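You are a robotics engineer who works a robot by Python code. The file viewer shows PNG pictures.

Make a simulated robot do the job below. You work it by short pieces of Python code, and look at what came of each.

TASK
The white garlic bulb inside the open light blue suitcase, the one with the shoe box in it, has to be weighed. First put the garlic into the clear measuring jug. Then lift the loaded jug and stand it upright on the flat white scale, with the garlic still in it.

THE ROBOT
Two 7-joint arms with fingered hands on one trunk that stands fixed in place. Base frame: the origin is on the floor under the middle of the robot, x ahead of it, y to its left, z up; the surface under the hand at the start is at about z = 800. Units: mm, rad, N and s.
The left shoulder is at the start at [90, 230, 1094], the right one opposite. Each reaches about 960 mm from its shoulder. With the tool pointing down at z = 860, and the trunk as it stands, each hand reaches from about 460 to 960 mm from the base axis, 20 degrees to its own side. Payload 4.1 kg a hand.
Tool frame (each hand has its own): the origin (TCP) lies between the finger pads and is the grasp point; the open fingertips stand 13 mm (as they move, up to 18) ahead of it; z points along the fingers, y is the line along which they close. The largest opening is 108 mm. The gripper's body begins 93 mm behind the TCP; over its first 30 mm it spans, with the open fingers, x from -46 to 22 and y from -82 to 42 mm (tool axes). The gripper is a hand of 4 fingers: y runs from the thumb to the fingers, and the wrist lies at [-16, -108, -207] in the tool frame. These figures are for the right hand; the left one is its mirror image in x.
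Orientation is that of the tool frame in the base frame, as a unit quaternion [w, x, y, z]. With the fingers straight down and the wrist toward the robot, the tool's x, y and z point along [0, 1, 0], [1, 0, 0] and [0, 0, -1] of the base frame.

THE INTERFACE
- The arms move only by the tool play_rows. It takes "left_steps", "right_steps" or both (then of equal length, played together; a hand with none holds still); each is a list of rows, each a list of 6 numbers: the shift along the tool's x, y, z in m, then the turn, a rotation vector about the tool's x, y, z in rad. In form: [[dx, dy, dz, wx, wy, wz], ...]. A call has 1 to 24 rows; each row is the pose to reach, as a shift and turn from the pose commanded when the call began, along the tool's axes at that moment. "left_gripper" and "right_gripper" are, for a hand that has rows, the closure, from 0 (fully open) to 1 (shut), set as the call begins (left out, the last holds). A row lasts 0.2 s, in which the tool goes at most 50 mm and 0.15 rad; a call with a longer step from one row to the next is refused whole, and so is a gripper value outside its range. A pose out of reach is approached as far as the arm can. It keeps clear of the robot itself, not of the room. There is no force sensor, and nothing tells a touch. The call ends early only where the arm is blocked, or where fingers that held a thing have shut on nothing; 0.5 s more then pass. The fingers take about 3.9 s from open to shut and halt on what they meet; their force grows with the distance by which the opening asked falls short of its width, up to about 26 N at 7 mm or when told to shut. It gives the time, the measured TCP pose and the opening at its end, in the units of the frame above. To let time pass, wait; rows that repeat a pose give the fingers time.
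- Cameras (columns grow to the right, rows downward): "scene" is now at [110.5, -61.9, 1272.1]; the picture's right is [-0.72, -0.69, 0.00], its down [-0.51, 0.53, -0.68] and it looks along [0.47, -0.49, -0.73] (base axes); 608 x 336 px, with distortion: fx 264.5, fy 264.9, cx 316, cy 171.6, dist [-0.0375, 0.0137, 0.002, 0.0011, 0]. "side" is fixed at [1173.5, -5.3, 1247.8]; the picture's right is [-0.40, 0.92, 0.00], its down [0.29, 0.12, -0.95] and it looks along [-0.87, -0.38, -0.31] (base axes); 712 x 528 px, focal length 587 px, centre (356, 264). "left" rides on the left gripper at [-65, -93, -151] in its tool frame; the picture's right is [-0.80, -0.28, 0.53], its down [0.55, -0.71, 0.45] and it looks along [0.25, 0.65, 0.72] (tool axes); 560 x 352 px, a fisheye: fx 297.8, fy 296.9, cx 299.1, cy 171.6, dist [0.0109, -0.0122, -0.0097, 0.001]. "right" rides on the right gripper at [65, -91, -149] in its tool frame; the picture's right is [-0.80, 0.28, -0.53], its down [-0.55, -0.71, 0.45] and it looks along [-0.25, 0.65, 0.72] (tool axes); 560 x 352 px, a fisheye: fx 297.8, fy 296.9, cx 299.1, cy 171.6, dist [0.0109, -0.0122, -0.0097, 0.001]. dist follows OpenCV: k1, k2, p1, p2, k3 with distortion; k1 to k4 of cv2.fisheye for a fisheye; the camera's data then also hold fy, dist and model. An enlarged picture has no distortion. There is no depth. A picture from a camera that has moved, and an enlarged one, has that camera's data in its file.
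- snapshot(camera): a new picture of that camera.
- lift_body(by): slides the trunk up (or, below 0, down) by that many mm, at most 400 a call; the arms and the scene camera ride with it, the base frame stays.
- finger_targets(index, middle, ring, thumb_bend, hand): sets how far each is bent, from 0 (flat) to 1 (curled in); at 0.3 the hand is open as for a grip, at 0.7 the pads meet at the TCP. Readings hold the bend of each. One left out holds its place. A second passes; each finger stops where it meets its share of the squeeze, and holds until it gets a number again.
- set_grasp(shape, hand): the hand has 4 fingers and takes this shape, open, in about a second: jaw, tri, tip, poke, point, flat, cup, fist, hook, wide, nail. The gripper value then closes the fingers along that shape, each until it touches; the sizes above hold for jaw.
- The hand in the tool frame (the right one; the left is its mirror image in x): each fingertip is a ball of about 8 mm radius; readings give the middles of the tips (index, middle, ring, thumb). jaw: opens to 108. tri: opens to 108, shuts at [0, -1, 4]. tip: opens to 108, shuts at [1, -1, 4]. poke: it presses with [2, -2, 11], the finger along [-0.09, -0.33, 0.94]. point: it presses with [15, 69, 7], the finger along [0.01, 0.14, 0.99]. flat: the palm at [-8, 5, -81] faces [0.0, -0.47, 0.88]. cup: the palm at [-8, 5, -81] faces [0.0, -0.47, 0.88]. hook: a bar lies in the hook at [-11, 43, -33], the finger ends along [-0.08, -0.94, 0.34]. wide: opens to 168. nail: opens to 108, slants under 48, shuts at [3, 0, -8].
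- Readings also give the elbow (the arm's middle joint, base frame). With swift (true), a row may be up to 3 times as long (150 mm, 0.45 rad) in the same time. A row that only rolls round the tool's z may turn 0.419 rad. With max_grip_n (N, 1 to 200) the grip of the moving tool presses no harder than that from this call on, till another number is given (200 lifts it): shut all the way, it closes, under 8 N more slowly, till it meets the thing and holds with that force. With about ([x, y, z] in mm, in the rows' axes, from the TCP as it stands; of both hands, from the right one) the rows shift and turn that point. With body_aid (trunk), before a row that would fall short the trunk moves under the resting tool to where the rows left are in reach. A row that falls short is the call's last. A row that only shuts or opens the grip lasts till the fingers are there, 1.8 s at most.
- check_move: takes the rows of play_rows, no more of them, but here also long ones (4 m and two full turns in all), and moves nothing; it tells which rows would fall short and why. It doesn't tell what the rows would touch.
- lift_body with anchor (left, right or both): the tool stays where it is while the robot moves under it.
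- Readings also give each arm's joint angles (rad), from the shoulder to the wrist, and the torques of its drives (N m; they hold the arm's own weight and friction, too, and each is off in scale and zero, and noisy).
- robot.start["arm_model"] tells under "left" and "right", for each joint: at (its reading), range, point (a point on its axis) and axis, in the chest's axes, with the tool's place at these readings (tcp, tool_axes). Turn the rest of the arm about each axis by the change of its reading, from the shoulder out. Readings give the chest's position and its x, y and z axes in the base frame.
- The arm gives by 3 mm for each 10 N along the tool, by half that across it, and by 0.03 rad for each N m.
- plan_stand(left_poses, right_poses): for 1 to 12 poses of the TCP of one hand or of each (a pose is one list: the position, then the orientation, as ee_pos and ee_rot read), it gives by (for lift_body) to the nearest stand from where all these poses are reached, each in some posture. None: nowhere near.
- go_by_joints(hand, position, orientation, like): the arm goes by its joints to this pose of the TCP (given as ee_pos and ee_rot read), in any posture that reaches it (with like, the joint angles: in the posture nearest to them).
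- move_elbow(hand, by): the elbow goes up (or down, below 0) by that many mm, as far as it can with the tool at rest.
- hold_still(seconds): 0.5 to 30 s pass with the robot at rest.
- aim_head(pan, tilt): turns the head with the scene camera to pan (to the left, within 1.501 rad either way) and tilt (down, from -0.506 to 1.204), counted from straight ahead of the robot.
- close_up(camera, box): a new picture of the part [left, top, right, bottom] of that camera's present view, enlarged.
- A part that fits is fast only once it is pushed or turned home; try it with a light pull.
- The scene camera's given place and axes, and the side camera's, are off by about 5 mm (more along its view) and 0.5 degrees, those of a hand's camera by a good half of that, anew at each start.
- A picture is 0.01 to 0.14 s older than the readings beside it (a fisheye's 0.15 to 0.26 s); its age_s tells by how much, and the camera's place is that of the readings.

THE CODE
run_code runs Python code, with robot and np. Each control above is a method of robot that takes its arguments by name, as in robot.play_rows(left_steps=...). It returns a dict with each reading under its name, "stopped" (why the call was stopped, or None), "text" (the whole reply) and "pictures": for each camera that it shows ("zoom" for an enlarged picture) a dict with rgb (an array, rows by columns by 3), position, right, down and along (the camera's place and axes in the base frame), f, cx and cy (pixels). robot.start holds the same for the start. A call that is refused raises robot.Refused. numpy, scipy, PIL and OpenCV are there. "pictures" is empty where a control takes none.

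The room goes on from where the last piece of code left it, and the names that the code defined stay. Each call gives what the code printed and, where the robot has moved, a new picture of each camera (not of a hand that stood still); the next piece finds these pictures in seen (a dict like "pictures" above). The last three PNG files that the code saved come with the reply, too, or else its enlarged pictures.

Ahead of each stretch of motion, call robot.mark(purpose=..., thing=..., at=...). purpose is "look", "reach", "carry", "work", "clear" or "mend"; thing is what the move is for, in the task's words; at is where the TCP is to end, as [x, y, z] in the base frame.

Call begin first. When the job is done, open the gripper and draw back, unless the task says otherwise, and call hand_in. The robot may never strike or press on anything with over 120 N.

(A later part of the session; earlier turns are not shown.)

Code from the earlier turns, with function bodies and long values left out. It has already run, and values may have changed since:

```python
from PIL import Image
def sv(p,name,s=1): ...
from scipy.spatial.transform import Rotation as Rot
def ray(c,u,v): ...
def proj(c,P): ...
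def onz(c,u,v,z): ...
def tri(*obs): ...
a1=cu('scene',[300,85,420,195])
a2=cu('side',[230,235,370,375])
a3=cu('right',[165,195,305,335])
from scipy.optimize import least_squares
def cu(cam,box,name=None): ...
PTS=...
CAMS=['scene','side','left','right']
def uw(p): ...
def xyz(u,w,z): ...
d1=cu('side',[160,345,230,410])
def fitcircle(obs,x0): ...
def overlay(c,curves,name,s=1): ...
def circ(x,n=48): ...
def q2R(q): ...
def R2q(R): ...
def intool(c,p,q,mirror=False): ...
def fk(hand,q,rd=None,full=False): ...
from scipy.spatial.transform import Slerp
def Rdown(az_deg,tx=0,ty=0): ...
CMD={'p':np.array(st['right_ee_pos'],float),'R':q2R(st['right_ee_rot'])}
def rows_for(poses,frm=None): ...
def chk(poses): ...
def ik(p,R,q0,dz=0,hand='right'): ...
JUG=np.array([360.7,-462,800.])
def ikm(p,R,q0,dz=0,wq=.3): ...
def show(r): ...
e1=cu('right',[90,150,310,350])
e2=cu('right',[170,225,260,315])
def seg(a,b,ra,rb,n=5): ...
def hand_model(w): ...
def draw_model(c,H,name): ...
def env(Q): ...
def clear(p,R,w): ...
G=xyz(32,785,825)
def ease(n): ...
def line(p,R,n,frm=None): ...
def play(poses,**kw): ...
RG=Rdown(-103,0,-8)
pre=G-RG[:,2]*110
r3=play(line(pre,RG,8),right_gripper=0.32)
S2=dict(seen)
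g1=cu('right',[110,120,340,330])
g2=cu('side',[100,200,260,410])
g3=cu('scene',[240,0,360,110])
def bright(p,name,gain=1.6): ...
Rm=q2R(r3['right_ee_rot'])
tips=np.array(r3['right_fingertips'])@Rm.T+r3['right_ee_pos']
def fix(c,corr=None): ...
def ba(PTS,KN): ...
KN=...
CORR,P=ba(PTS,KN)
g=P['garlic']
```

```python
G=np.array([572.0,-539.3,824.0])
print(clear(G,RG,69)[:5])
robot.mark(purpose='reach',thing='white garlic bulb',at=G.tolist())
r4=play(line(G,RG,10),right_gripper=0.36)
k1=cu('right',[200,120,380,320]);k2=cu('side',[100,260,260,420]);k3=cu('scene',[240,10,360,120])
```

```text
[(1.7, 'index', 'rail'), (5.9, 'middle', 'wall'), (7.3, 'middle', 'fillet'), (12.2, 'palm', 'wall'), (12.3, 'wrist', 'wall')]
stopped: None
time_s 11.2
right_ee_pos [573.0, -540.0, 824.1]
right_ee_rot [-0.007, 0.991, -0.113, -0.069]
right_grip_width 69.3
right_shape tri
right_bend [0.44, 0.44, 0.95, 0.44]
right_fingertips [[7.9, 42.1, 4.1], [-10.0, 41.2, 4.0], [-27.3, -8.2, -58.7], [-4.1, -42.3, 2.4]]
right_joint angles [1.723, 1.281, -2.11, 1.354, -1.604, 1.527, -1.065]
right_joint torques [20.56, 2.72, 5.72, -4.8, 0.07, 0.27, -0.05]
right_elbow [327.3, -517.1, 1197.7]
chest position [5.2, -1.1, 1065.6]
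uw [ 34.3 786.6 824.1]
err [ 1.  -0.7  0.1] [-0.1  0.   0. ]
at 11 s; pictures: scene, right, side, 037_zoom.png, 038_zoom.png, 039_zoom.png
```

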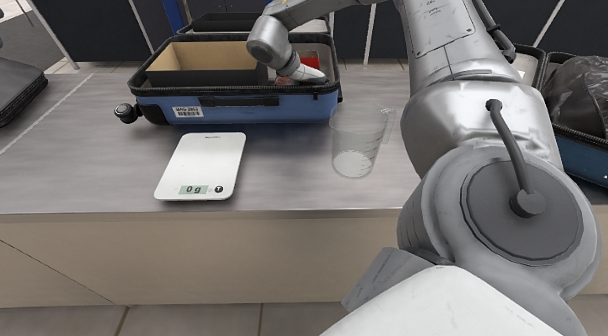

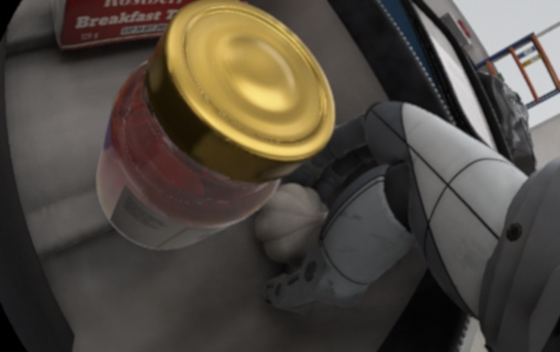

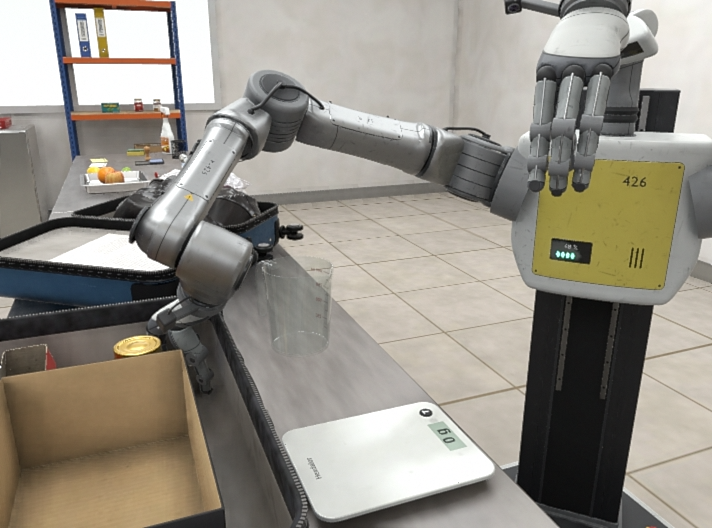

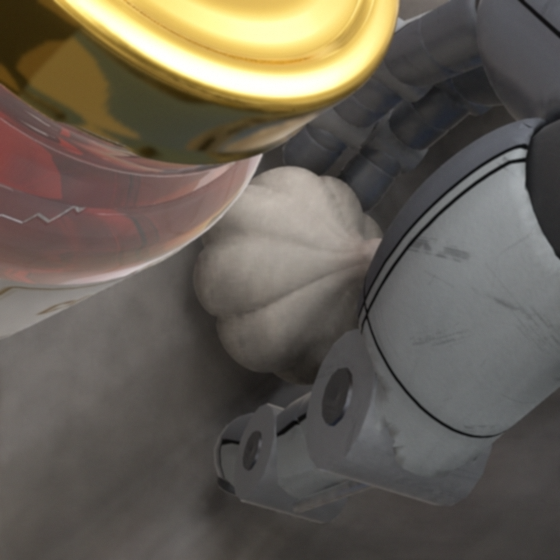

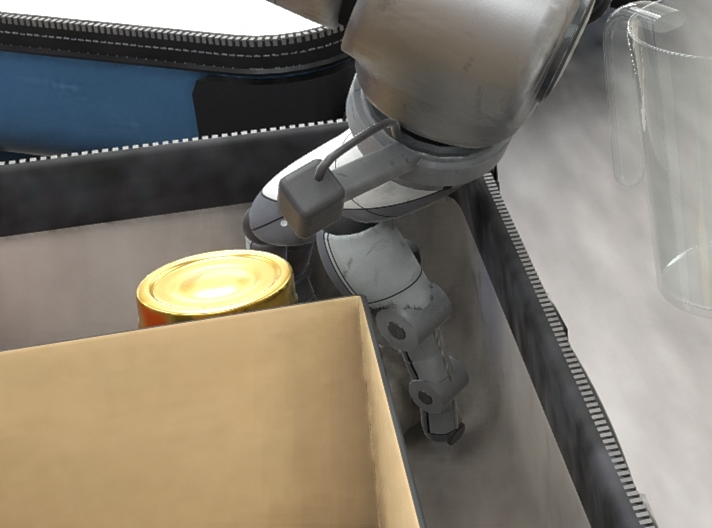

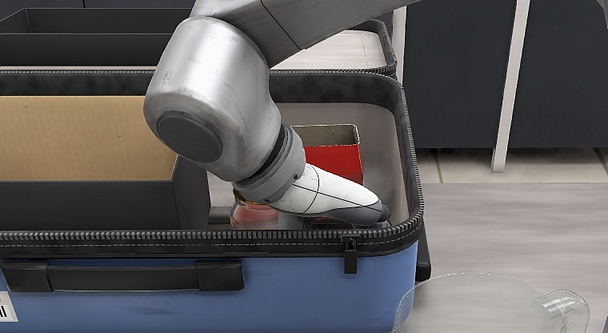

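```python
Rm=q2R(r4['right_ee_rot'])
print(proj(fix(k1),[g,r4['right_ee_pos'],P['stem']]))
gg,e=tri((fix(k1),298,276),(fix(e2),298,252),(fix(g1),338,314),(fix(d1),270,277));print(gg,e,Rm.T@(gg-r4['right_ee_pos']))
print(Rm.T@(onz(fix(k1),298,276,822.5)-r4['right_ee_pos']))
```

```text
[[297.  276.8]
 [297.7 276.4]
 [370.1 260.5]]
[ 572.4 -540.7  822.7] [0.4, 0.9, 2.2, 1.1] [-0.2  0.8  1.4]
[-0.8  1.3  1.7]
at 11 s; pictures: none, as the robot has not moved
```

```python
r5=play([(CMD['p'],CMD['R'])],right_gripper=1.0,max_grip_n=10)
k4=cu('right',[200,120,380,320])
```

```text
stopped: None
time_s 12.9
right_ee_pos [572.9, -540.1, 824.4]
right_ee_rot [-0.007, 0.991, -0.113, -0.069]
right_grip_width 46.9
right_shape tri
right_bend [0.53, 0.53, 0.98, 0.53]
right_fingertips [[8.7, 30.3, 4.4], [-10.6, 30.0, 4.7], [-26.5, -6.3, -65.2], [-3.9, -33.5, 3.4]]
right_joint angles [1.723, 1.281, -2.11, 1.354, -1.604, 1.527, -1.065]
right_joint torques [20.66, 2.83, 5.56, -5.16, 0.13, 0.38, -0.07]
right_elbow [327.3, -517.1, 1197.7]
chest position [5.1, -1.1, 1065.6]
uw [ 34.2 786.6 824.4]
err [ 0.9 -0.8  0.4] [-0.1  0.   0. ]
at 13 s; pictures: scene, right, side, 042_zoom.png
```

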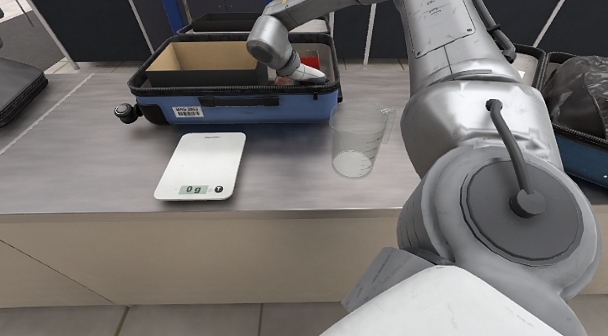

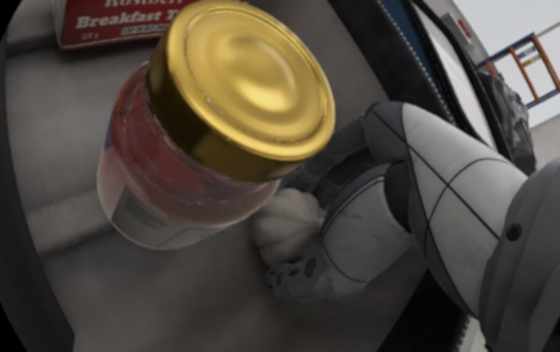

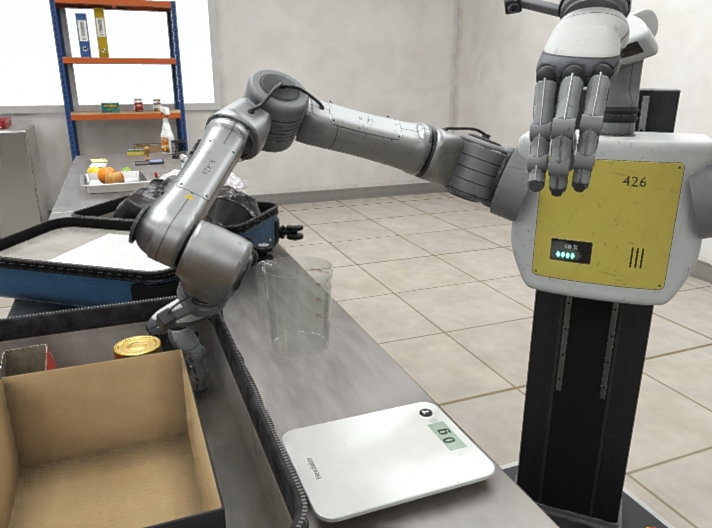

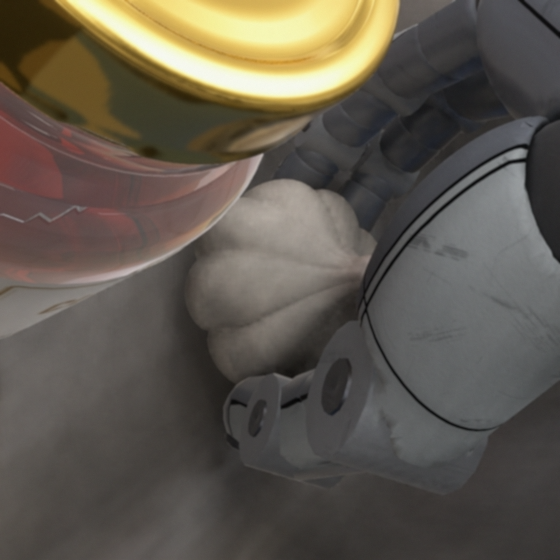

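```python
G3=intool(g3,r3['right_ee_pos'],r3['right_ee_rot']);G2=intool(g2,r3['right_ee_pos'],r3['right_ee_rot'])
def onx(c,u,v,x): o,d=ray(c,u,v);return o+d*(x-o[0])/d[0]
print('rP',onx(G3,379,176,-39),'rD',onx(G3,346,177,-37),'mP',onx(G3,399,157,-19),'mD',onx(G3,395,194,-19),'tM',onx(G3,286,162,-12),'tI',onx(G3,290,209,-14))
print('iP',onx(G2,229,216,19),'iD',onx(G2,245,258,18),'tM',onx(G2,348,220,13),'tI',onx(G2,373,278,7))
draw_model(G3,hand_model(72),'o1.png');draw_model(G2,hand_model(72),'o2.png')
def jugclear(p,R,w,J=JUG,detail=False):
    o=[]
    for k,v in hand_model(w).items():
        Q=v[:,:3]@R.T+p-J;rr=np.hypot(Q[:,0],Q[:,1])
        a=np.array([49.2,0]);b=np.array([57.5,143.]);X=np.stack([rr,Q[:,2]],1)
        s=np.clip((X-a)@(b-a)/((b-a)@(b-a)),0,1);d=np.linalg.norm(X-a-s[:,None]*(b-a),axis=1)
        sg=np.where((Q[:,2]<143)&(rr>49.2+8.3*Q[:,2]/143),-1,1)
        o.append((float((d*sg-1.2-v[:,3]).min()),k))
    return sorted((round(a,1),k) for a,k in o) if detail else min(o)[0]
from scipy.optimize import minimize
for zt in (45,55,65,75,85):
    f=lambda x:-jugclear(JUG+Rdown(-40)@[x[0],x[1],0]+[0,0,zt],Rdown(-40,x[2],x[3]),60)
    s=min((minimize(f,x0,method='Nelder-Mead',options={'initial_simplex':np.array(x0)+np.r_[np.zeros((1,4)),np.eye(4)*4]}) for x0 in([0,0,0,0],[0,0,5,-5],[3,-3,-5,-5])),key=lambda s:s.fun)
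    x=s.x;print(zt,x,jugclear(JUG+Rdown(-40)@[x[0],x[1],0]+[0,0,zt],Rdown(-40,x[2],x[3]),60,detail=True))
```

```text
rP [-39.   26.4 -37.6] rD [-37.   -4.8 -43.4] mP [-19.   61.7 -41. ] mD [-19.   56.4 -10.8] tM [-12.  -45.4 -58.6] tI [-14.  -47.7 -22. ]
iP [ 19.   51.  -38.2] iD [ 18.   47.5 -12.2] tM [ 13.  -52.5 -58.1] tI [  7.  -54.  -21.6]
45 [ 3.6 -6.1 -1.2 -1.7] [(-3.7, 'middle'), (-3.7, 'thumb'), (4.9, 'palm'), (5.3, 'index'), (9.5, 'ring'), (28.0, 'wrist'), (48.5, 'cam')]
55 [ 3.6 -6.1 -1.2 -1.7] [(-3.1, 'middle'), (-3.1, 'thumb'), (5.9, 'index'), (10.1, 'ring'), (10.6, 'palm'), (35.4, 'wrist'), (57.3, 'cam')]
65 [ 4.5 -6.1 -1.3 -0.6] [(-2.5, 'middle'), (-2.5, 'thumb'), (6.2, 'index'), (10.8, 'ring'), (12.7, 'palm'), (42.9, 'wrist'), (66.5, 'cam')]
75 [ 4.5 -6.1 -1.3 -0.6] [(-1.9, 'middle'), (-1.9, 'thumb'), (6.8, 'index'), (12.0, 'ring'), (18.5, 'palm'), (51.2, 'wrist'), (75.9, 'cam')]
85 [ 4.5 -6.1 -1.3 -0.6] [(-1.3, 'middle'), (-1.3, 'thumb'), (7.4, 'index'), (13.3, 'ring'), (25.9, 'palm'), (60.0, 'wrist'), (85.4, 'cam')]
at 13 s; pictures: o1.png, o2.png
```

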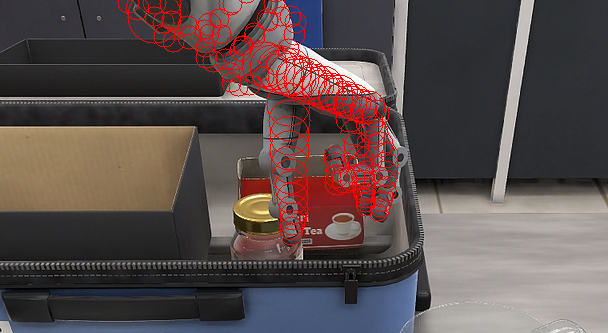

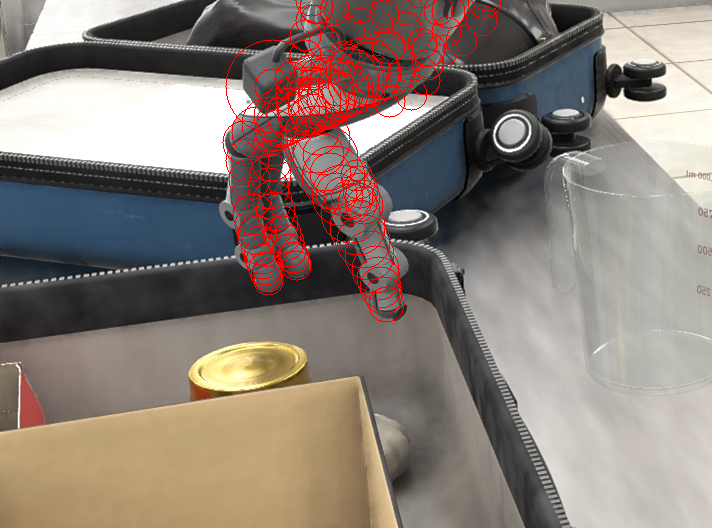

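```python
from math import comb
def bez(ctrl,R1,n,r0=0.,r1=1.):
    C=np.array([CMD['p']]+[np.array(c,float) for c in ctrl]);m=len(C)-1
    t=np.linspace(0,1,400);B=sum(comb(m,i)*(t**i*(1-t)**(m-i))[:,None]*C[i] for i in range(m+1))
    L=np.r_[0,np.cumsum(np.linalg.norm(np.diff(B,axis=0),axis=1))];L/=L[-1]
    sl=Slerp([0,1],Rot.from_matrix([CMD['R'],R1]));out=[]
    for s in ease(n):
        out.append((np.array([np.interp(s,L,B[:,i]) for i in range(3)]),sl(float(np.clip((s-r0)/(r1-r0),0,1))).as_matrix()))
    return out
RJ=Rdown(-107);ov=JUG+[0,0,180]
path=bez([G-RG[:,2]*150,G-RG[:,2]*230,JUG+[20,-8,235],ov],RJ,20,.3,1)
for p,R in path: print(p,uw(p),clear(p,R,70)[0],round(jugclear(p,R,70),1),round(min(float(v[0]) for v in env(uw(p)[None]).values())-28,1))
_=chk(path+[(JUG+[0,0,105],RJ)])
q=np.array(r5['right_joint angles'])
for p,R in path[::4]+[path[-1],(JUG+[0,0,105],RJ)]:
    q,e,el=ikm(p,R,q);print(q.round(2).tolist(),round(e,1),el)
```

```text
[ 572.3 -539.4  826.4] [ 34.3 785.7 826.4] (1.7, 'index', 'rail') -210.3 14.5
[ 573.3 -539.6  833.7] [ 34.8 786.5 833.7] (2.8, 'index', 'rail') -210.8 15.1
[ 574.9 -540.   845.5] [ 35.7 787.9 845.5] (7.3, 'middle', 'wall') -211.7 18.5
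[ 576.9 -540.4  861.7] [ 36.8 789.6 861.7] (8.5, 'middle', 'wall') -212.5 23.9
[ 579.  -540.8  882. ] [ 38.  791.4 882. ] (9.7, 'middle', 'wall') -213.2 22.0
[ 580.3 -540.9  905.7] [ 38.9 792.3 905.7] (11.8, 'middle', 'wall') -212.5 20.7
[ 579.3 -540.1  932.3] [ 38.8 791.1 932.3] (17.5, 'middle', 'wall') -206.4 22.6
[ 573.3 -537.6  960.4] [ 36.2 785.1 960.4] (29.9, 'middle', 'wall') 143.9 33.9
[ 558.7 -532.1  986.4] [ 29.6 771.  986.4] (48.0, 'thumb', 'wall') 141.4 42.5
[ 535.5 -523.8 1005.2] [  18.7  748.8 1005.2] (65.5, 'middle', 'wall') 127.0 51.8
[ 507.9 -514.  1015.7] [   5.8  722.6 1015.7] (74.0, 'index', 'wall') 108.2 60.7
[ 479.5 -504.  1020. ] [  -7.6  695.6 1020. ] (78.0, 'cam', 'fillet') 89.7 68.7
[ 452.2 -494.4 1019.8] [ -20.5  669.8 1019.8] (78.0, 'cam', 'fillet') 73.8 71.0
[ 427.3 -485.7 1016.5] [ -32.3  646.1 1016.5] (78.0, 'cam', 'fillet') 61.5 71.0
[ 405.4 -478.  1011. ] [ -42.6  625.4 1011. ] (78.0, 'cam', 'fillet') 53.2 71.0
[ 387.5 -471.7 1004. ] [ -51.1  608.3 1004. ] (78.0, 'cam', 'fillet') 45.6 71.0
[ 374.  -466.9  996. ] [-57.4 595.5 996. ] (78.0, 'cam', 'fillet') 38.4 71.0
[ 365.6 -463.8  988.2] [-61.3 587.4 988.2] (78.0, 'cam', 'fillet') 31.7 71.0
[ 361.6 -462.4  982.2] [-63.1 583.6 982.2] (78.0, 'cam', 'fillet') 26.5 71.0
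[ 360.7 -462.   980. ] [-63.5 582.7 980. ] (78.0, 'cam', 'fillet') 24.4 71.0
every row is in reach
right fingertips at the last pose, as now bent (base frame): [[360.0, -493.0, 901.0], [342.0, -488.0, 901.0], [337.0, -447.0, 970.0], [367.0, -430.0, 902.0]]
[1.62, 1.3, -1.93, 1.34, -1.68, 1.61, -1.09] 0.0 [ 322.4 -525.8 1175.2]
[1.74, 1.32, -1.99, 1.31, -1.65, 1.66, -1.15] 0.0 [ 315.6 -520.5 1204.5]
[2.03, 1.38, -2.12, 1.38, -1.59, 1.78, -1.2] 0.0 [ 279.5 -517.9 1261.6]
[2.31, 1.6, -2.22, 1.8, -1.58, 1.92, -0.95] 0.0 [ 191.9 -553.1 1273.6]
[2.34, 1.76, -2.17, 2.11, -1.58, 2.01, -0.72] 0.1 [ 146.4 -579.1 1242.4]
[2.26, 1.79, -2.11, 2.18, -1.59, 2.0, -0.66] 0.0 [ 142.  -583.7 1232.6]
[1.96, 1.75, -2.02, 2.23, -1.68, 1.84, -0.54] 0.0 [ 164.1 -585.4 1218. ]
at 13 s; pictures: scene, side
```

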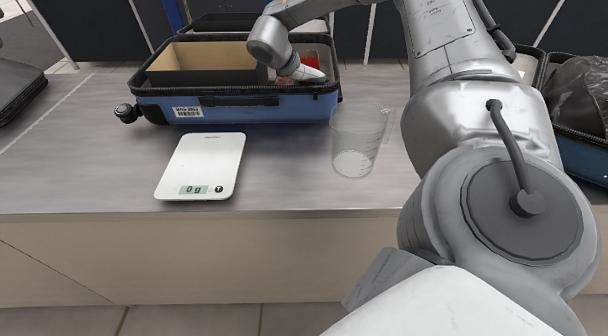

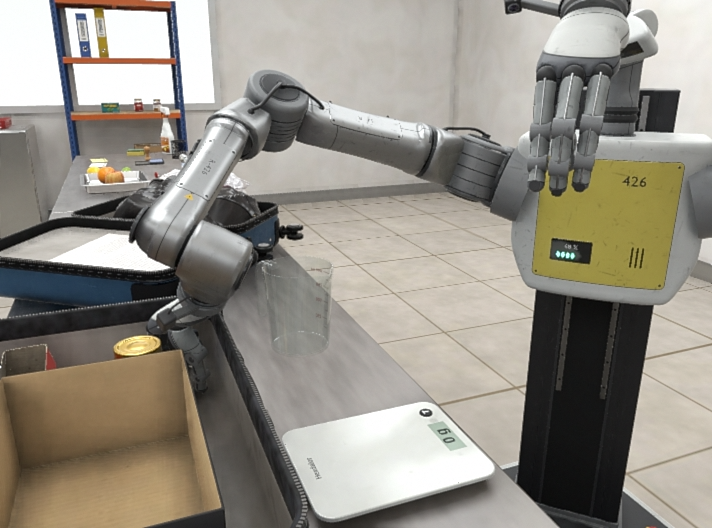

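```python
ov=JUG+[0,0,175]
path=bez([G-RG[:,2]*150,G-RG[:,2]*222,JUG+[20,-8,222],ov],RJ,20,.3,1)
robot.mark(purpose='carry',thing='white garlic bulb',at=(JUG+[0,0,120]).tolist())
r6=play(path)
m1=cu('right',[190,100,420,350]);m2=cu('side',[230,150,380,300]);m3=cu('scene',[300,20,420,150])
```

```text
stopped: None
time_s 17.4
right_ee_pos [361.8, -463.1, 974.3]
right_ee_rot [0.001, 0.989, -0.149, -0.003]
right_grip_width 45.7
right_shape tri
right_bend [0.53, 0.53, 1.0, 0.53]
right_fingertips [[9.8, 30.1, 5.3], [-9.2, 31.6, 4.4], [-28.0, -3.8, -70.9], [-2.9, -33.8, 3.5]]
right_joint angles [2.232, 1.791, -2.093, 2.194, -1.59, 2.0, -0.642]
right_joint torques [10.34, -7.36, 6.31, -4.44, 0.28, 0.55, -0.05]
right_elbow [145.3, -585.3, 1232.0]
chest position [4.2, -2.1, 1064.5]
uw [-63.5 584.2 974.3]
err [ 1.1 -1.1 -0.7] [-0.2 -0.3  0.1]
at 17 s; pictures: scene, right, side, 047_zoom.png, 048_zoom.png, 049_zoom.png
```

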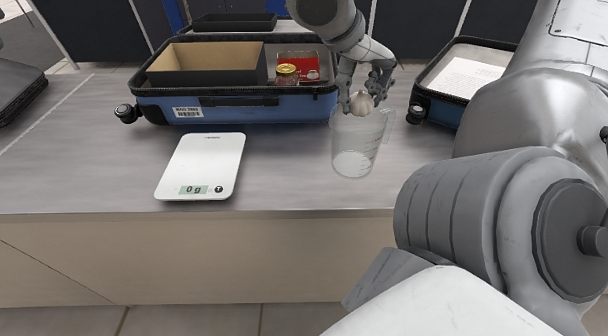

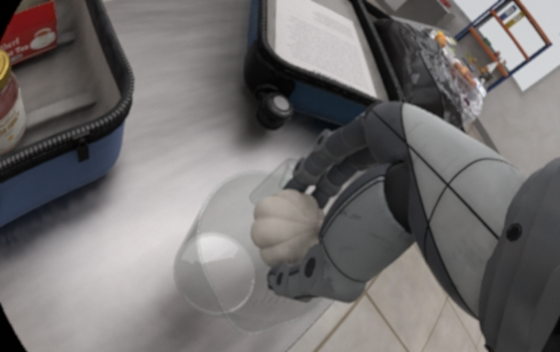

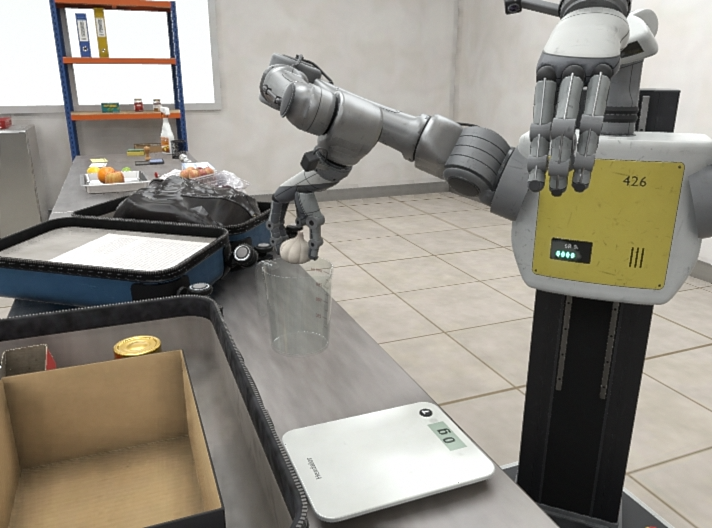

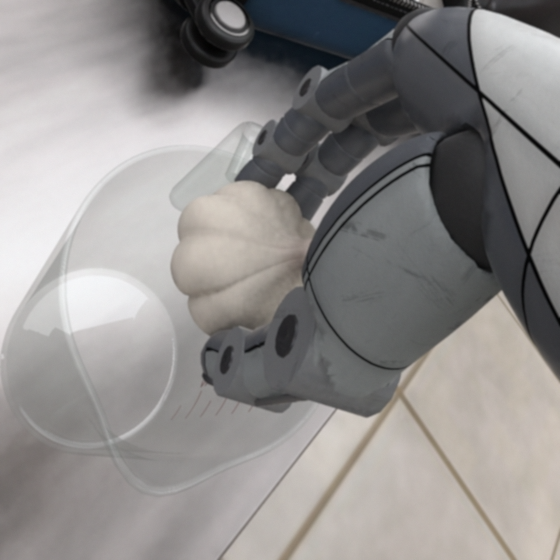

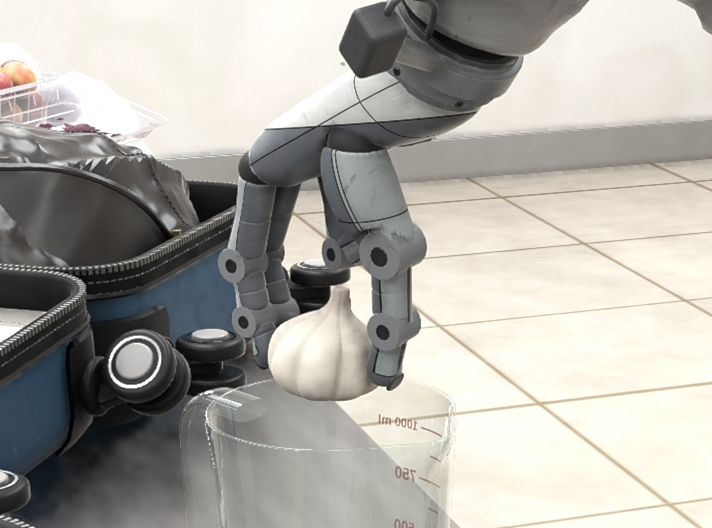

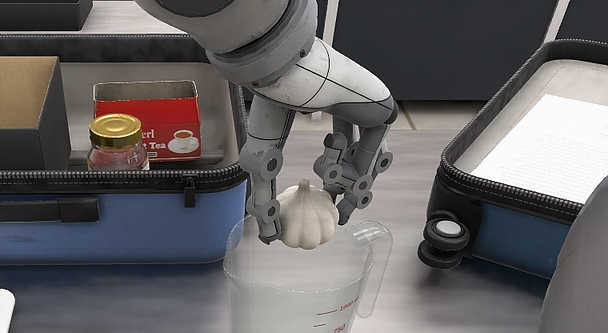

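```python
M1,M2,M3=[intool(c,r6['right_ee_pos'],r6['right_ee_rot']) for c in (m1,m2,m3)]
print('iP',tri((M2,231,267),(M1,305,86)),'iD',tri((M2,243,322),(M1,263,137)))
print('tM',tri((M2,379,257),(M1,286,336)),'tI',tri((M2,382,332),(M1,226,358)))
print('iP',onx(M2,231,267,19),'iD',onx(M2,243,322,18),'tM',onx(M2,379,257,13),'tI',onx(M2,382,332,8))
print('mP',onx(M3,384,163,-19),'mD',onx(M3,366,199,-19),'tM',onx(M3,272,164,-11),'tI',onx(M3,271,211,-12),'rP',onx(M3,363,185,-39),'rD',onx(M3,332,175,-37))
print('tips',proj(M2,r6['right_fingertips']),proj(M3,r6['right_fingertips']))
rim,f=fitcircle([(a1,[(290,46),(250,52),(222,72),(340,55),(386,105),(370,131),(330,147),(300,148)]),
 (a2,[(350,78),(280,86),(215,122),(250,151),(330,161),(400,159),(482,115),(440,89)]),
 (a3,[(330,75),(400,108),(440,160),(455,230),(440,295),(370,358),(320,367),(250,345),(200,290),(183,230)]),
 (m1,[(180,148),(130,162),(90,200),(66,255),(62,300),(68,345),(290,432)])],[361,-462,943,58])
print(rim,f)
print('spout',[onz(fix(m1),u,v,rim[2])-[rim[0],rim[1],0] for u,v in [(92,405),(110,450),(130,482),(155,492),(185,487),(230,464)]])
```

```text
iP (array([ 19. ,  44.8, -36.7]), [0.7, 0.7]) iD (array([ 17.3,  39.3, -10.4]), [1.1, 1.1])
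tM (array([ 11.4, -46.4, -56.4]), [0.7, 0.7]) tI (array([  6.6, -42.5, -19.8]), [0.6, 0.6])
iP [ 19.   45.8 -37. ] iD [ 18.   39.9 -10.9] tM [ 13.  -47.1 -56.8] tI [  8.  -43.1 -20.3]
mP [-19.   53.6 -38.8] mD [-19.   43.3 -11.3] tM [-11.  -44.8 -59.8] tI [-12.  -42.1 -22.6] rP [-39.   16.6 -41.1] rD [-37.  -12.5 -55.7]
tips [[271.1 355.1]
 [298.2 344.1]
 [374.9 196.1]
 [385.2 372.6]] [[326.4 204.5]
 [342.6 214.5]
 [337.7 145.5]
 [270.1 232.1]]
[ 358.8 -462.7  945.1   58.5] [-1.8 -2.5 -1.4 -1.   3.1  4.1  2.2  1.6 -1.3 -1.3 -4.1 -1.6  0.8 -0.9
  1.6  1.   0.2  2.8  1.7 -0.2 -2.8 -1.7 -1.2 -0.6 -0.8 -0.6  3.3  2.7
  3.2  1.2 -0.8 -4.2  0.8]
spout [array([ 40. ,  47.1, 945.1]), array([ 32.1,  58.5, 945.1]), array([ 24.4,  66.3, 945.1]), array([ 16.1,  68.4, 945.1]), array([  6.4,  66.7, 945.1]), array([ -9.1,  59.5, 945.1])]
at 17 s; pictures: none, as the robot has not moved
```

```python
JUG=np.array([359.8,-462.3,800.])
rel=JUG-RJ@[-4,5.5,0]+[0,0,122.5]-np.array([.7,-.7,0])
robot.mark(purpose='carry',thing='white garlic bulb',at=rel.tolist())
r7=play(line(rel,RJ,7))
n1=cu('right',[190,100,420,350]);n2=cu('side',[230,200,380,370]);n3=cu('scene',[300,60,420,190])
```

```text
stopped: None
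time_s 19.4
right_ee_pos [362.8, -457.2, 922.8]
right_ee_rot [0.001, 0.989, -0.149, -0.003]
right_grip_width 45.7
right_shape tri
right_bend [0.53, 0.53, 1.0, 0.53]
right_fingertips [[9.8, 30.1, 5.3], [-9.2, 31.6, 4.4], [-28.0, -3.8, -70.9], [-2.9, -33.8, 3.5]]
right_joint angles [2.105, 1.737, -2.129, 2.227, -1.639, 1.864, -0.545]
right_joint torques [11.2, -5.89, 5.82, -3.63, 0.18, 0.4, -0.12]
right_elbow [163.0, -578.5, 1233.3]
chest position [4.3, -2.1, 1064.5]
uw [-58.6 580.7 922.8]
err [-1.7  0.3  0.3] [-0.2 -0.3  0.1]
at 19 s; pictures: scene, right, side, 052_zoom.png, 053_zoom.png, 054_zoom.png
```

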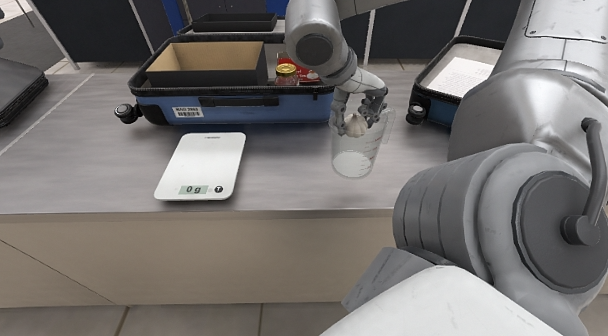

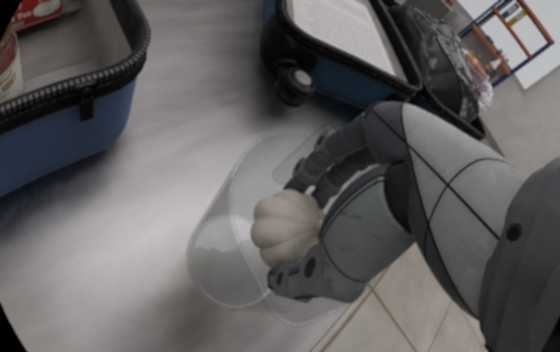

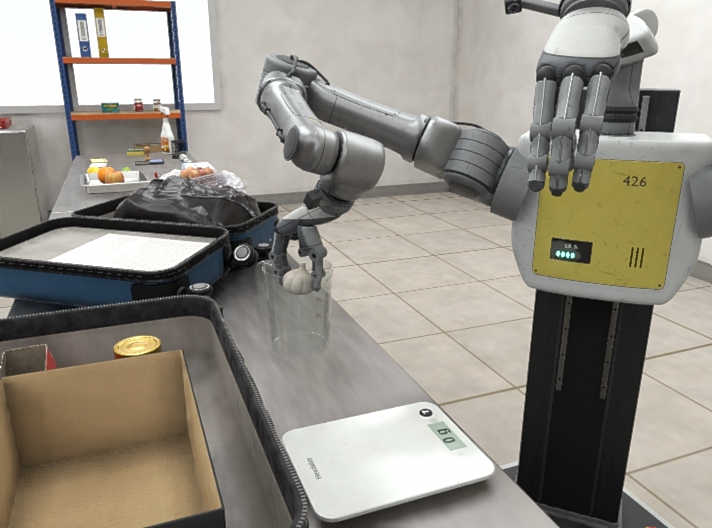

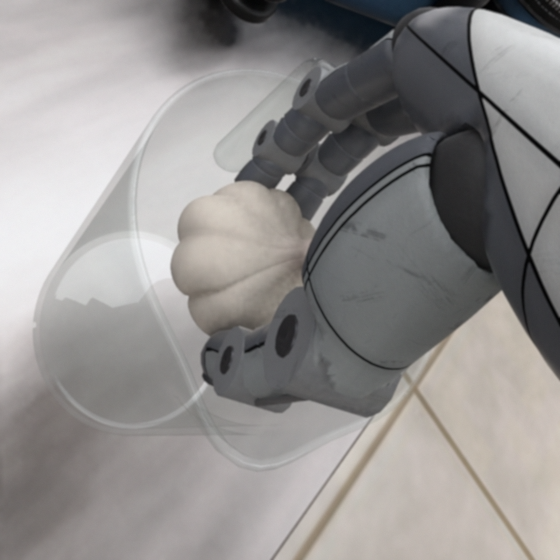

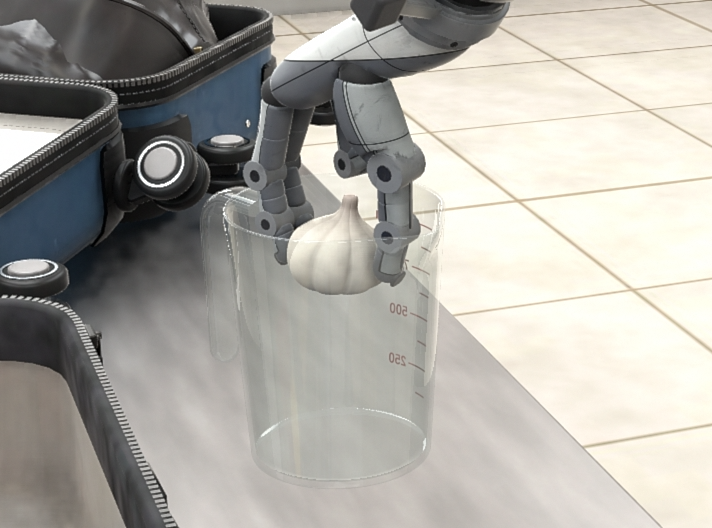

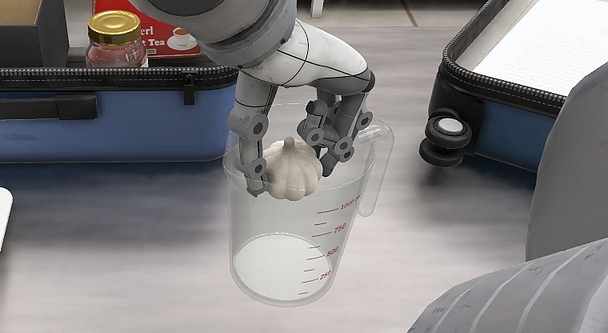

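```python
robot.mark(purpose='clear',thing='white garlic bulb',at=(rel+[0,0,65]).tolist())
r8=play([(CMD['p'],CMD['R'])],right_gripper=0.48)
n1=cu('right',[190,100,420,350]);n2=cu('side',[230,200,380,370]);n3=cu('scene',[300,60,420,190])
```

```text
stopped: None
time_s 20.9
right_ee_pos [362.9, -457.2, 923.0]
right_ee_rot [0.001, 0.989, -0.149, -0.003]
right_grip_width 56.2
right_shape tri
right_bend [0.49, 0.49, 0.97, 0.49]
right_fingertips [[9.8, 36.4, 5.1], [-9.1, 35.5, 5.9], [-27.3, -6.5, -63.1], [-3.8, -37.1, 3.2]]
right_joint angles [2.105, 1.737, -2.129, 2.227, -1.639, 1.864, -0.545]
right_joint torques [10.56, -6.11, 6.06, -3.35, 0.23, 0.58, -0.12]
right_elbow [163.0, -578.5, 1233.3]
chest position [4.3, -2.0, 1064.5]
uw [-58.6 580.8 923. ]
err [-1.6  0.3  0.5] [-0.2 -0.3  0.1]
at 21 s; pictures: scene, right, side, 057_zoom.png, 058_zoom.png, 059_zoom.png
```

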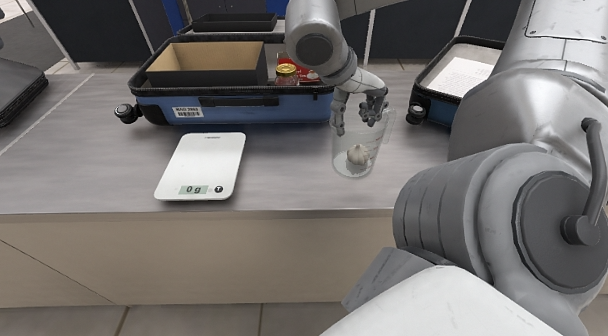

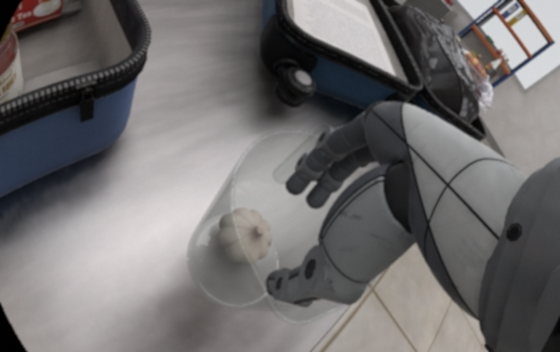

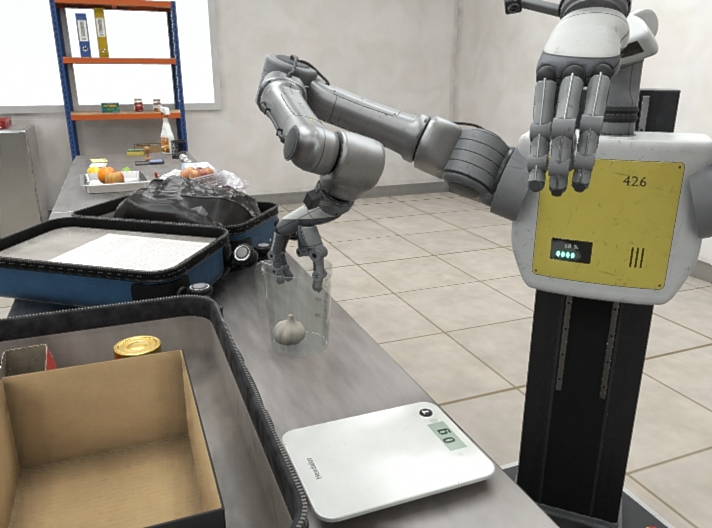

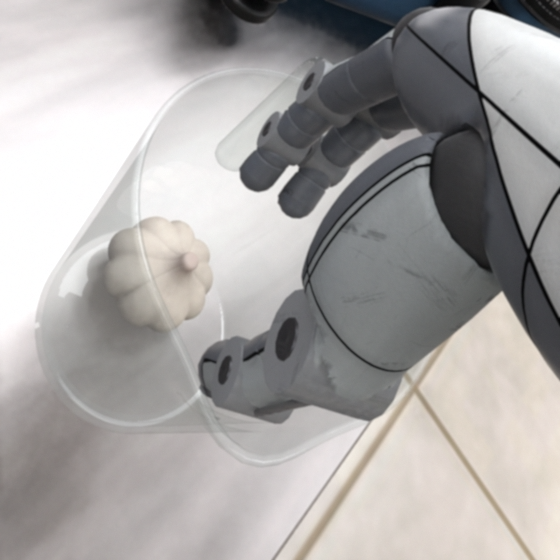

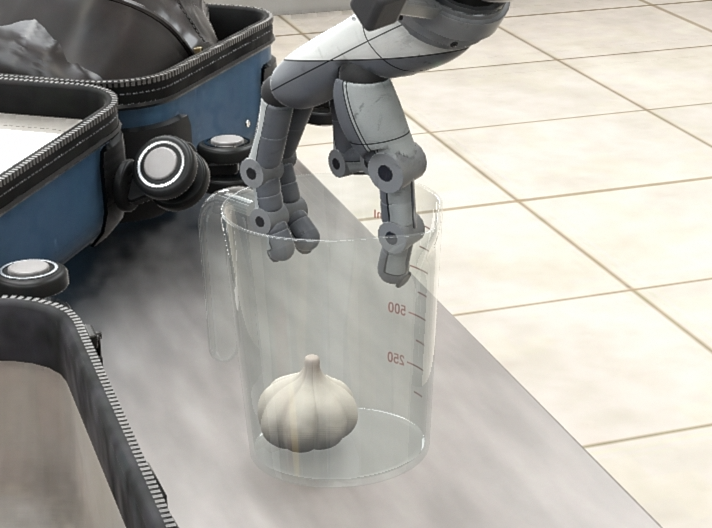

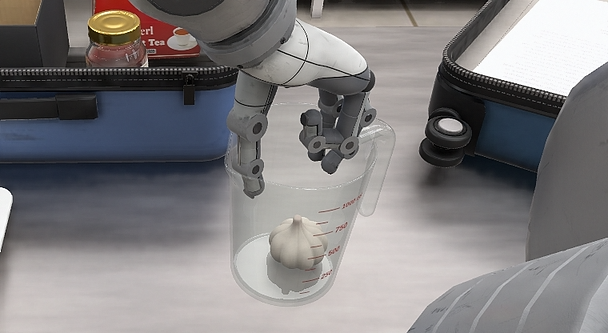

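```python
print('garlic',tri((fix(n2),308,416),(fix(n3),298,246),(fix(n1),160,274)))
RK=Rdown(-20)
above=JUG-RK@[-9,2,0]+[0,0,185]
path=bez([CMD['p']+[0,0,40],above],RK,8)
n=16;tt=np.arange(1,n+1)/n
sl=Slerp([0,1],Rot.from_matrix([CMD['R'],RK]));p0=CMD['p'].copy()
sm=lambda t:.5-.5*np.cos(np.pi*np.clip(t,0,1))
path=[(np.r_[p0[:2]+(above-p0)[:2]*sm((t-.3)/.7),p0[2]+(above[2]-p0[2])*sm(t/.5)],sl(float(sm((t-.3)/.7))).as_matrix()) for t in tt]
n=24;tt=np.arange(1,n+1)/n
path=[(np.r_[p0[:2]+(above-p0)[:2]*sm((t-.22)/.78),p0[2]+(above[2]-p0[2])*sm(t/.4)],sl(float(sm((t-.22)/.78))).as_matrix()) for t in tt]
print(np.abs(np.diff(np.array(rows_for(path)),axis=0)).max(0).round(3).tolist())
SC=xyz(290,587,819)
_=chk([path[5],path[10],path[16],path[-1],(above-[0,0,54],RK),(above-[0,0,10],RK),(above-JUG+SC-[0,0,25],RK),(above-JUG+SC-[0,0,54],RK),(above-JUG+SC+[0,0,30],RK)])
```

```text
garlic (array([ 358.4, -483.8,  817.5]), [1.1, 0.6, 1.4])
[0.0, 0.0, 0.01, 0.0, 0.0, 0.127]
every row is in reach
right fingertips at the last pose, as now bent (base frame): [[656.0, -212.0, 1029.0], [649.0, -230.0, 1030.0], [603.0, -232.0, 1097.0], [582.0, -201.0, 1031.0]]
at 21 s; pictures: scene, side
```

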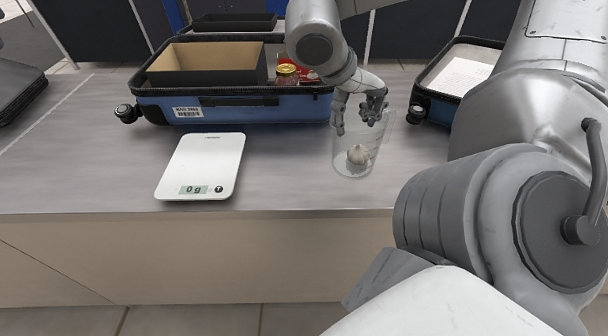

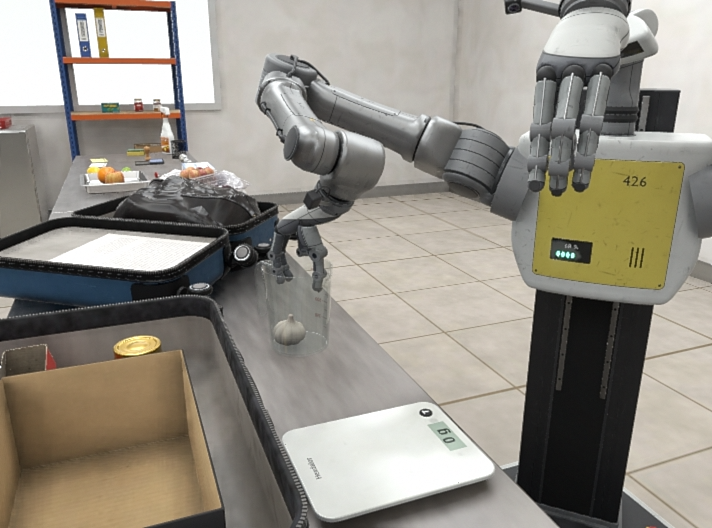

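```python
above[2]=975
n=22;tt=np.arange(1,n+1)/n
path=[(np.r_[p0[:2]+(above-p0)[:2]*sm((t-.2)/.8),p0[2]+(above[2]-p0[2])*sm(t/.35)],sl(float(sm((t-.2)/.8))).as_matrix()) for t in tt]
robot.mark(purpose='reach',thing='clear measuring jug',at=(above-[0,0,44]).tolist())
r9=play(path)
if r9['stopped'] is None and r9['right_ee_pos'][2]>970:
    r9=robot.set_grasp(shape='wide',hand='right');show(r9)
p1=cu('right',[150,80,420,350]);p2=cu('side',[210,150,400,370]);p3=cu('scene',[300,40,420,190])
```

```text
stopped: None
time_s 25.7
right_ee_pos [361.4, -453.3, 974.5]
right_ee_rot [-0.002, 0.82, 0.572, -0.001]
right_grip_width 56.2
right_shape tri
right_bend [0.49, 0.49, 0.95, 0.49]
right_fingertips [[9.8, 36.4, 5.1], [-8.7, 35.9, 3.4], [-27.0, -7.7, -60.2], [-2.5, -36.1, 2.8]]
right_joint angles [2.37, 2.372, -1.97, 2.356, -1.763, 1.471, -2.375]
right_joint torques [2.98, -12.61, 6.46, -3.9, 0.18, -0.83, 0.0]
right_elbow [-18.8, -597.0, 1089.0]
chest position [4.1, -2.3, 1065.1]
uw [-56.9 576.9 974.5]
err [ 0.4 -0.1 -0.5] [0.3 0.  0.2]
stopped: None
time_s 26.6
right_ee_pos [361.9, -451.9, 974.6]
right_ee_rot [-0.001, 0.821, 0.571, -0.001]
right_grip_width 163.0
right_shape wide
right_bend [0.14, 0.16, 0.17, 0.0]
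right_fingertips [[9.6, 89.1, -17.4], [-10.1, 87.6, -15.8], [-28.5, 82.9, -16.9], [-10.0, -88.9, -15.2]]
right_joint angles [2.37, 2.374, -1.969, 2.358, -1.761, 1.473, -2.374]
right_joint torques [3.18, -12.25, 6.09, -3.06, 0.01, -0.87, -0.01]
right_elbow [-18.8, -597.0, 1089.0]
chest position [4.0, -2.1, 1065.1]
uw [-55.6 576.3 974.6]
at 27 s; pictures: scene, right, side, 065_zoom.png, 066_zoom.png, 067_zoom.png
```

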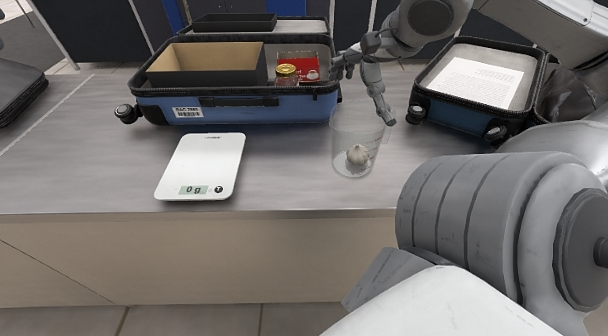

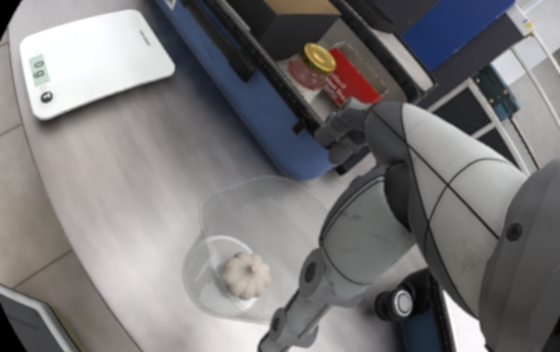

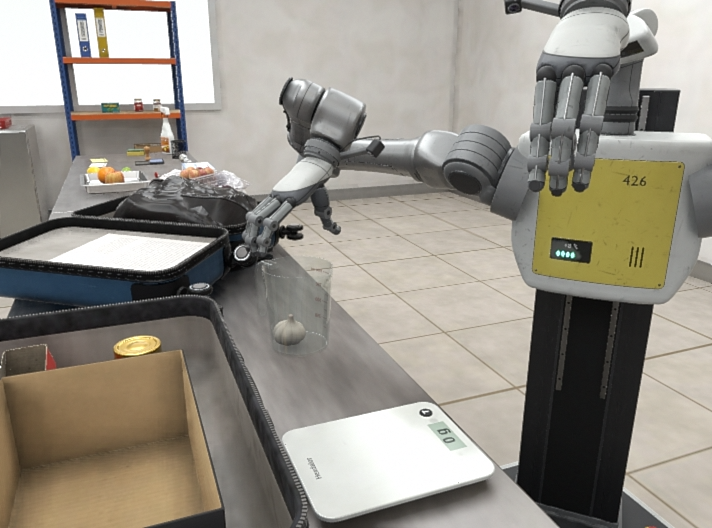

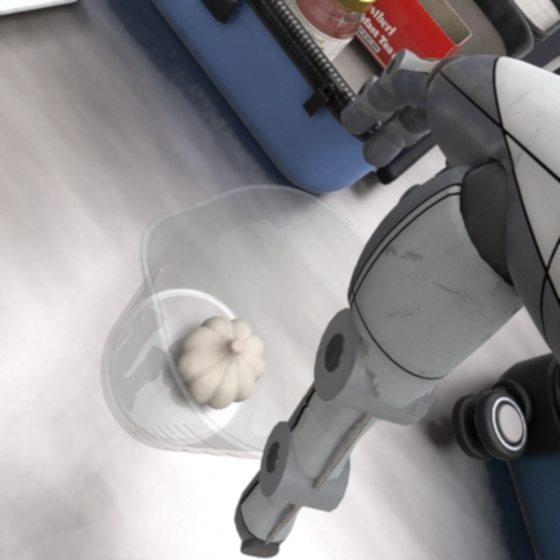

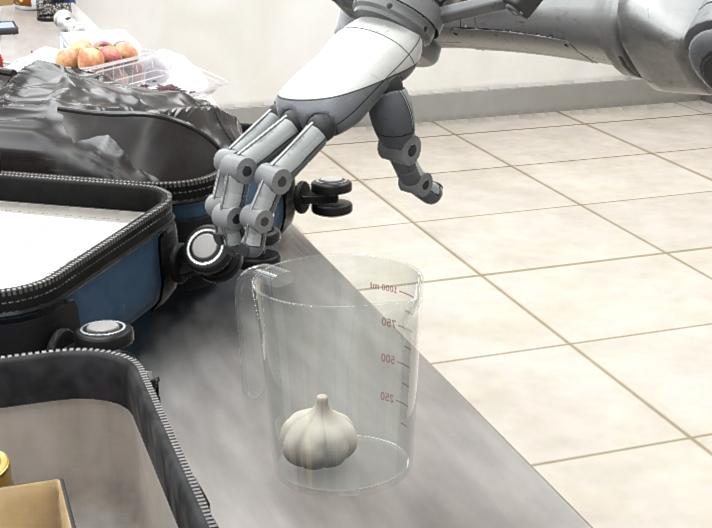

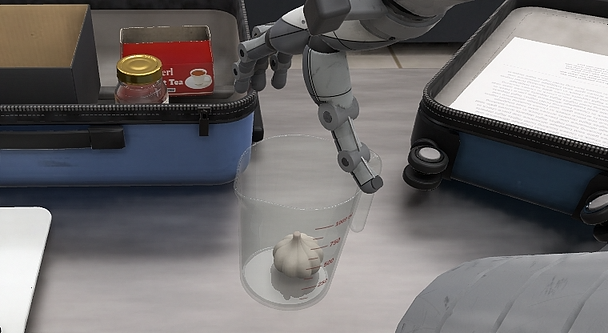

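```python
rim2,f=fitcircle([(p3,[(300,134),(260,142),(340,143),(354,188),(320,206),(290,209)]),
 (p2,[(340,254),(290,259),(253,282),(280,300),(330,305),(380,302),(422,278),(395,261)]),
 (p1,[(260,185),(310,196),(345,222),(172,352),(200,412),(235,445)])],[360,-463,944,58])
print(rim2,f)
JUG=np.array([359.2,-463.4,800.])
gp=JUG-RK@[-9.5,1,0]+[0,0,131]
r10=play(line(gp,RK,7),right_gripper=0.15)
p1=cu('right',[150,80,420,350]);p2=cu('side',[220,190,380,330]);p3=cu('scene',[300,60,420,190])
```

```text
[ 360.  -463.9  946.    58.4] [-0.9  0.6 -2.   6.3  2.5 -2.   0.4 -0.5 -1.6 -0.2  1.1 -0.2  0.9  1.8
 -1.8  0.3  3.   2.2 -1.2 -3.2]
stopped: None
time_s 28.3
right_ee_pos [360.4, -454.3, 930.2]
right_ee_rot [0.0, 0.818, 0.575, -0.002]
right_grip_width 142.7
right_shape wide
right_bend [0.21, 0.21, 0.19, 0.0]
right_fingertips [[9.1, 78.4, -8.3], [-9.2, 78.8, -6.8], [-27.5, 80.1, -10.7], [-10.6, -78.1, -6.2]]
right_joint angles [2.272, 2.402, -2.051, 2.396, -1.866, 1.33, -2.356]
right_joint torques [2.65, -10.92, 6.76, -1.65, -0.02, -0.92, -0.05]
right_elbow [-33.6, -595.1, 1087.1]
chest position [4.2, -1.3, 1068.6]
uw [-58.3 577.  930.2]
err [-1.1 -0.2 -0.8] [ 0.1 -0.2 -0.2]
at 28 s; pictures: scene, right, side, 070_zoom.png, 071_zoom.png, 072_zoom.png
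```

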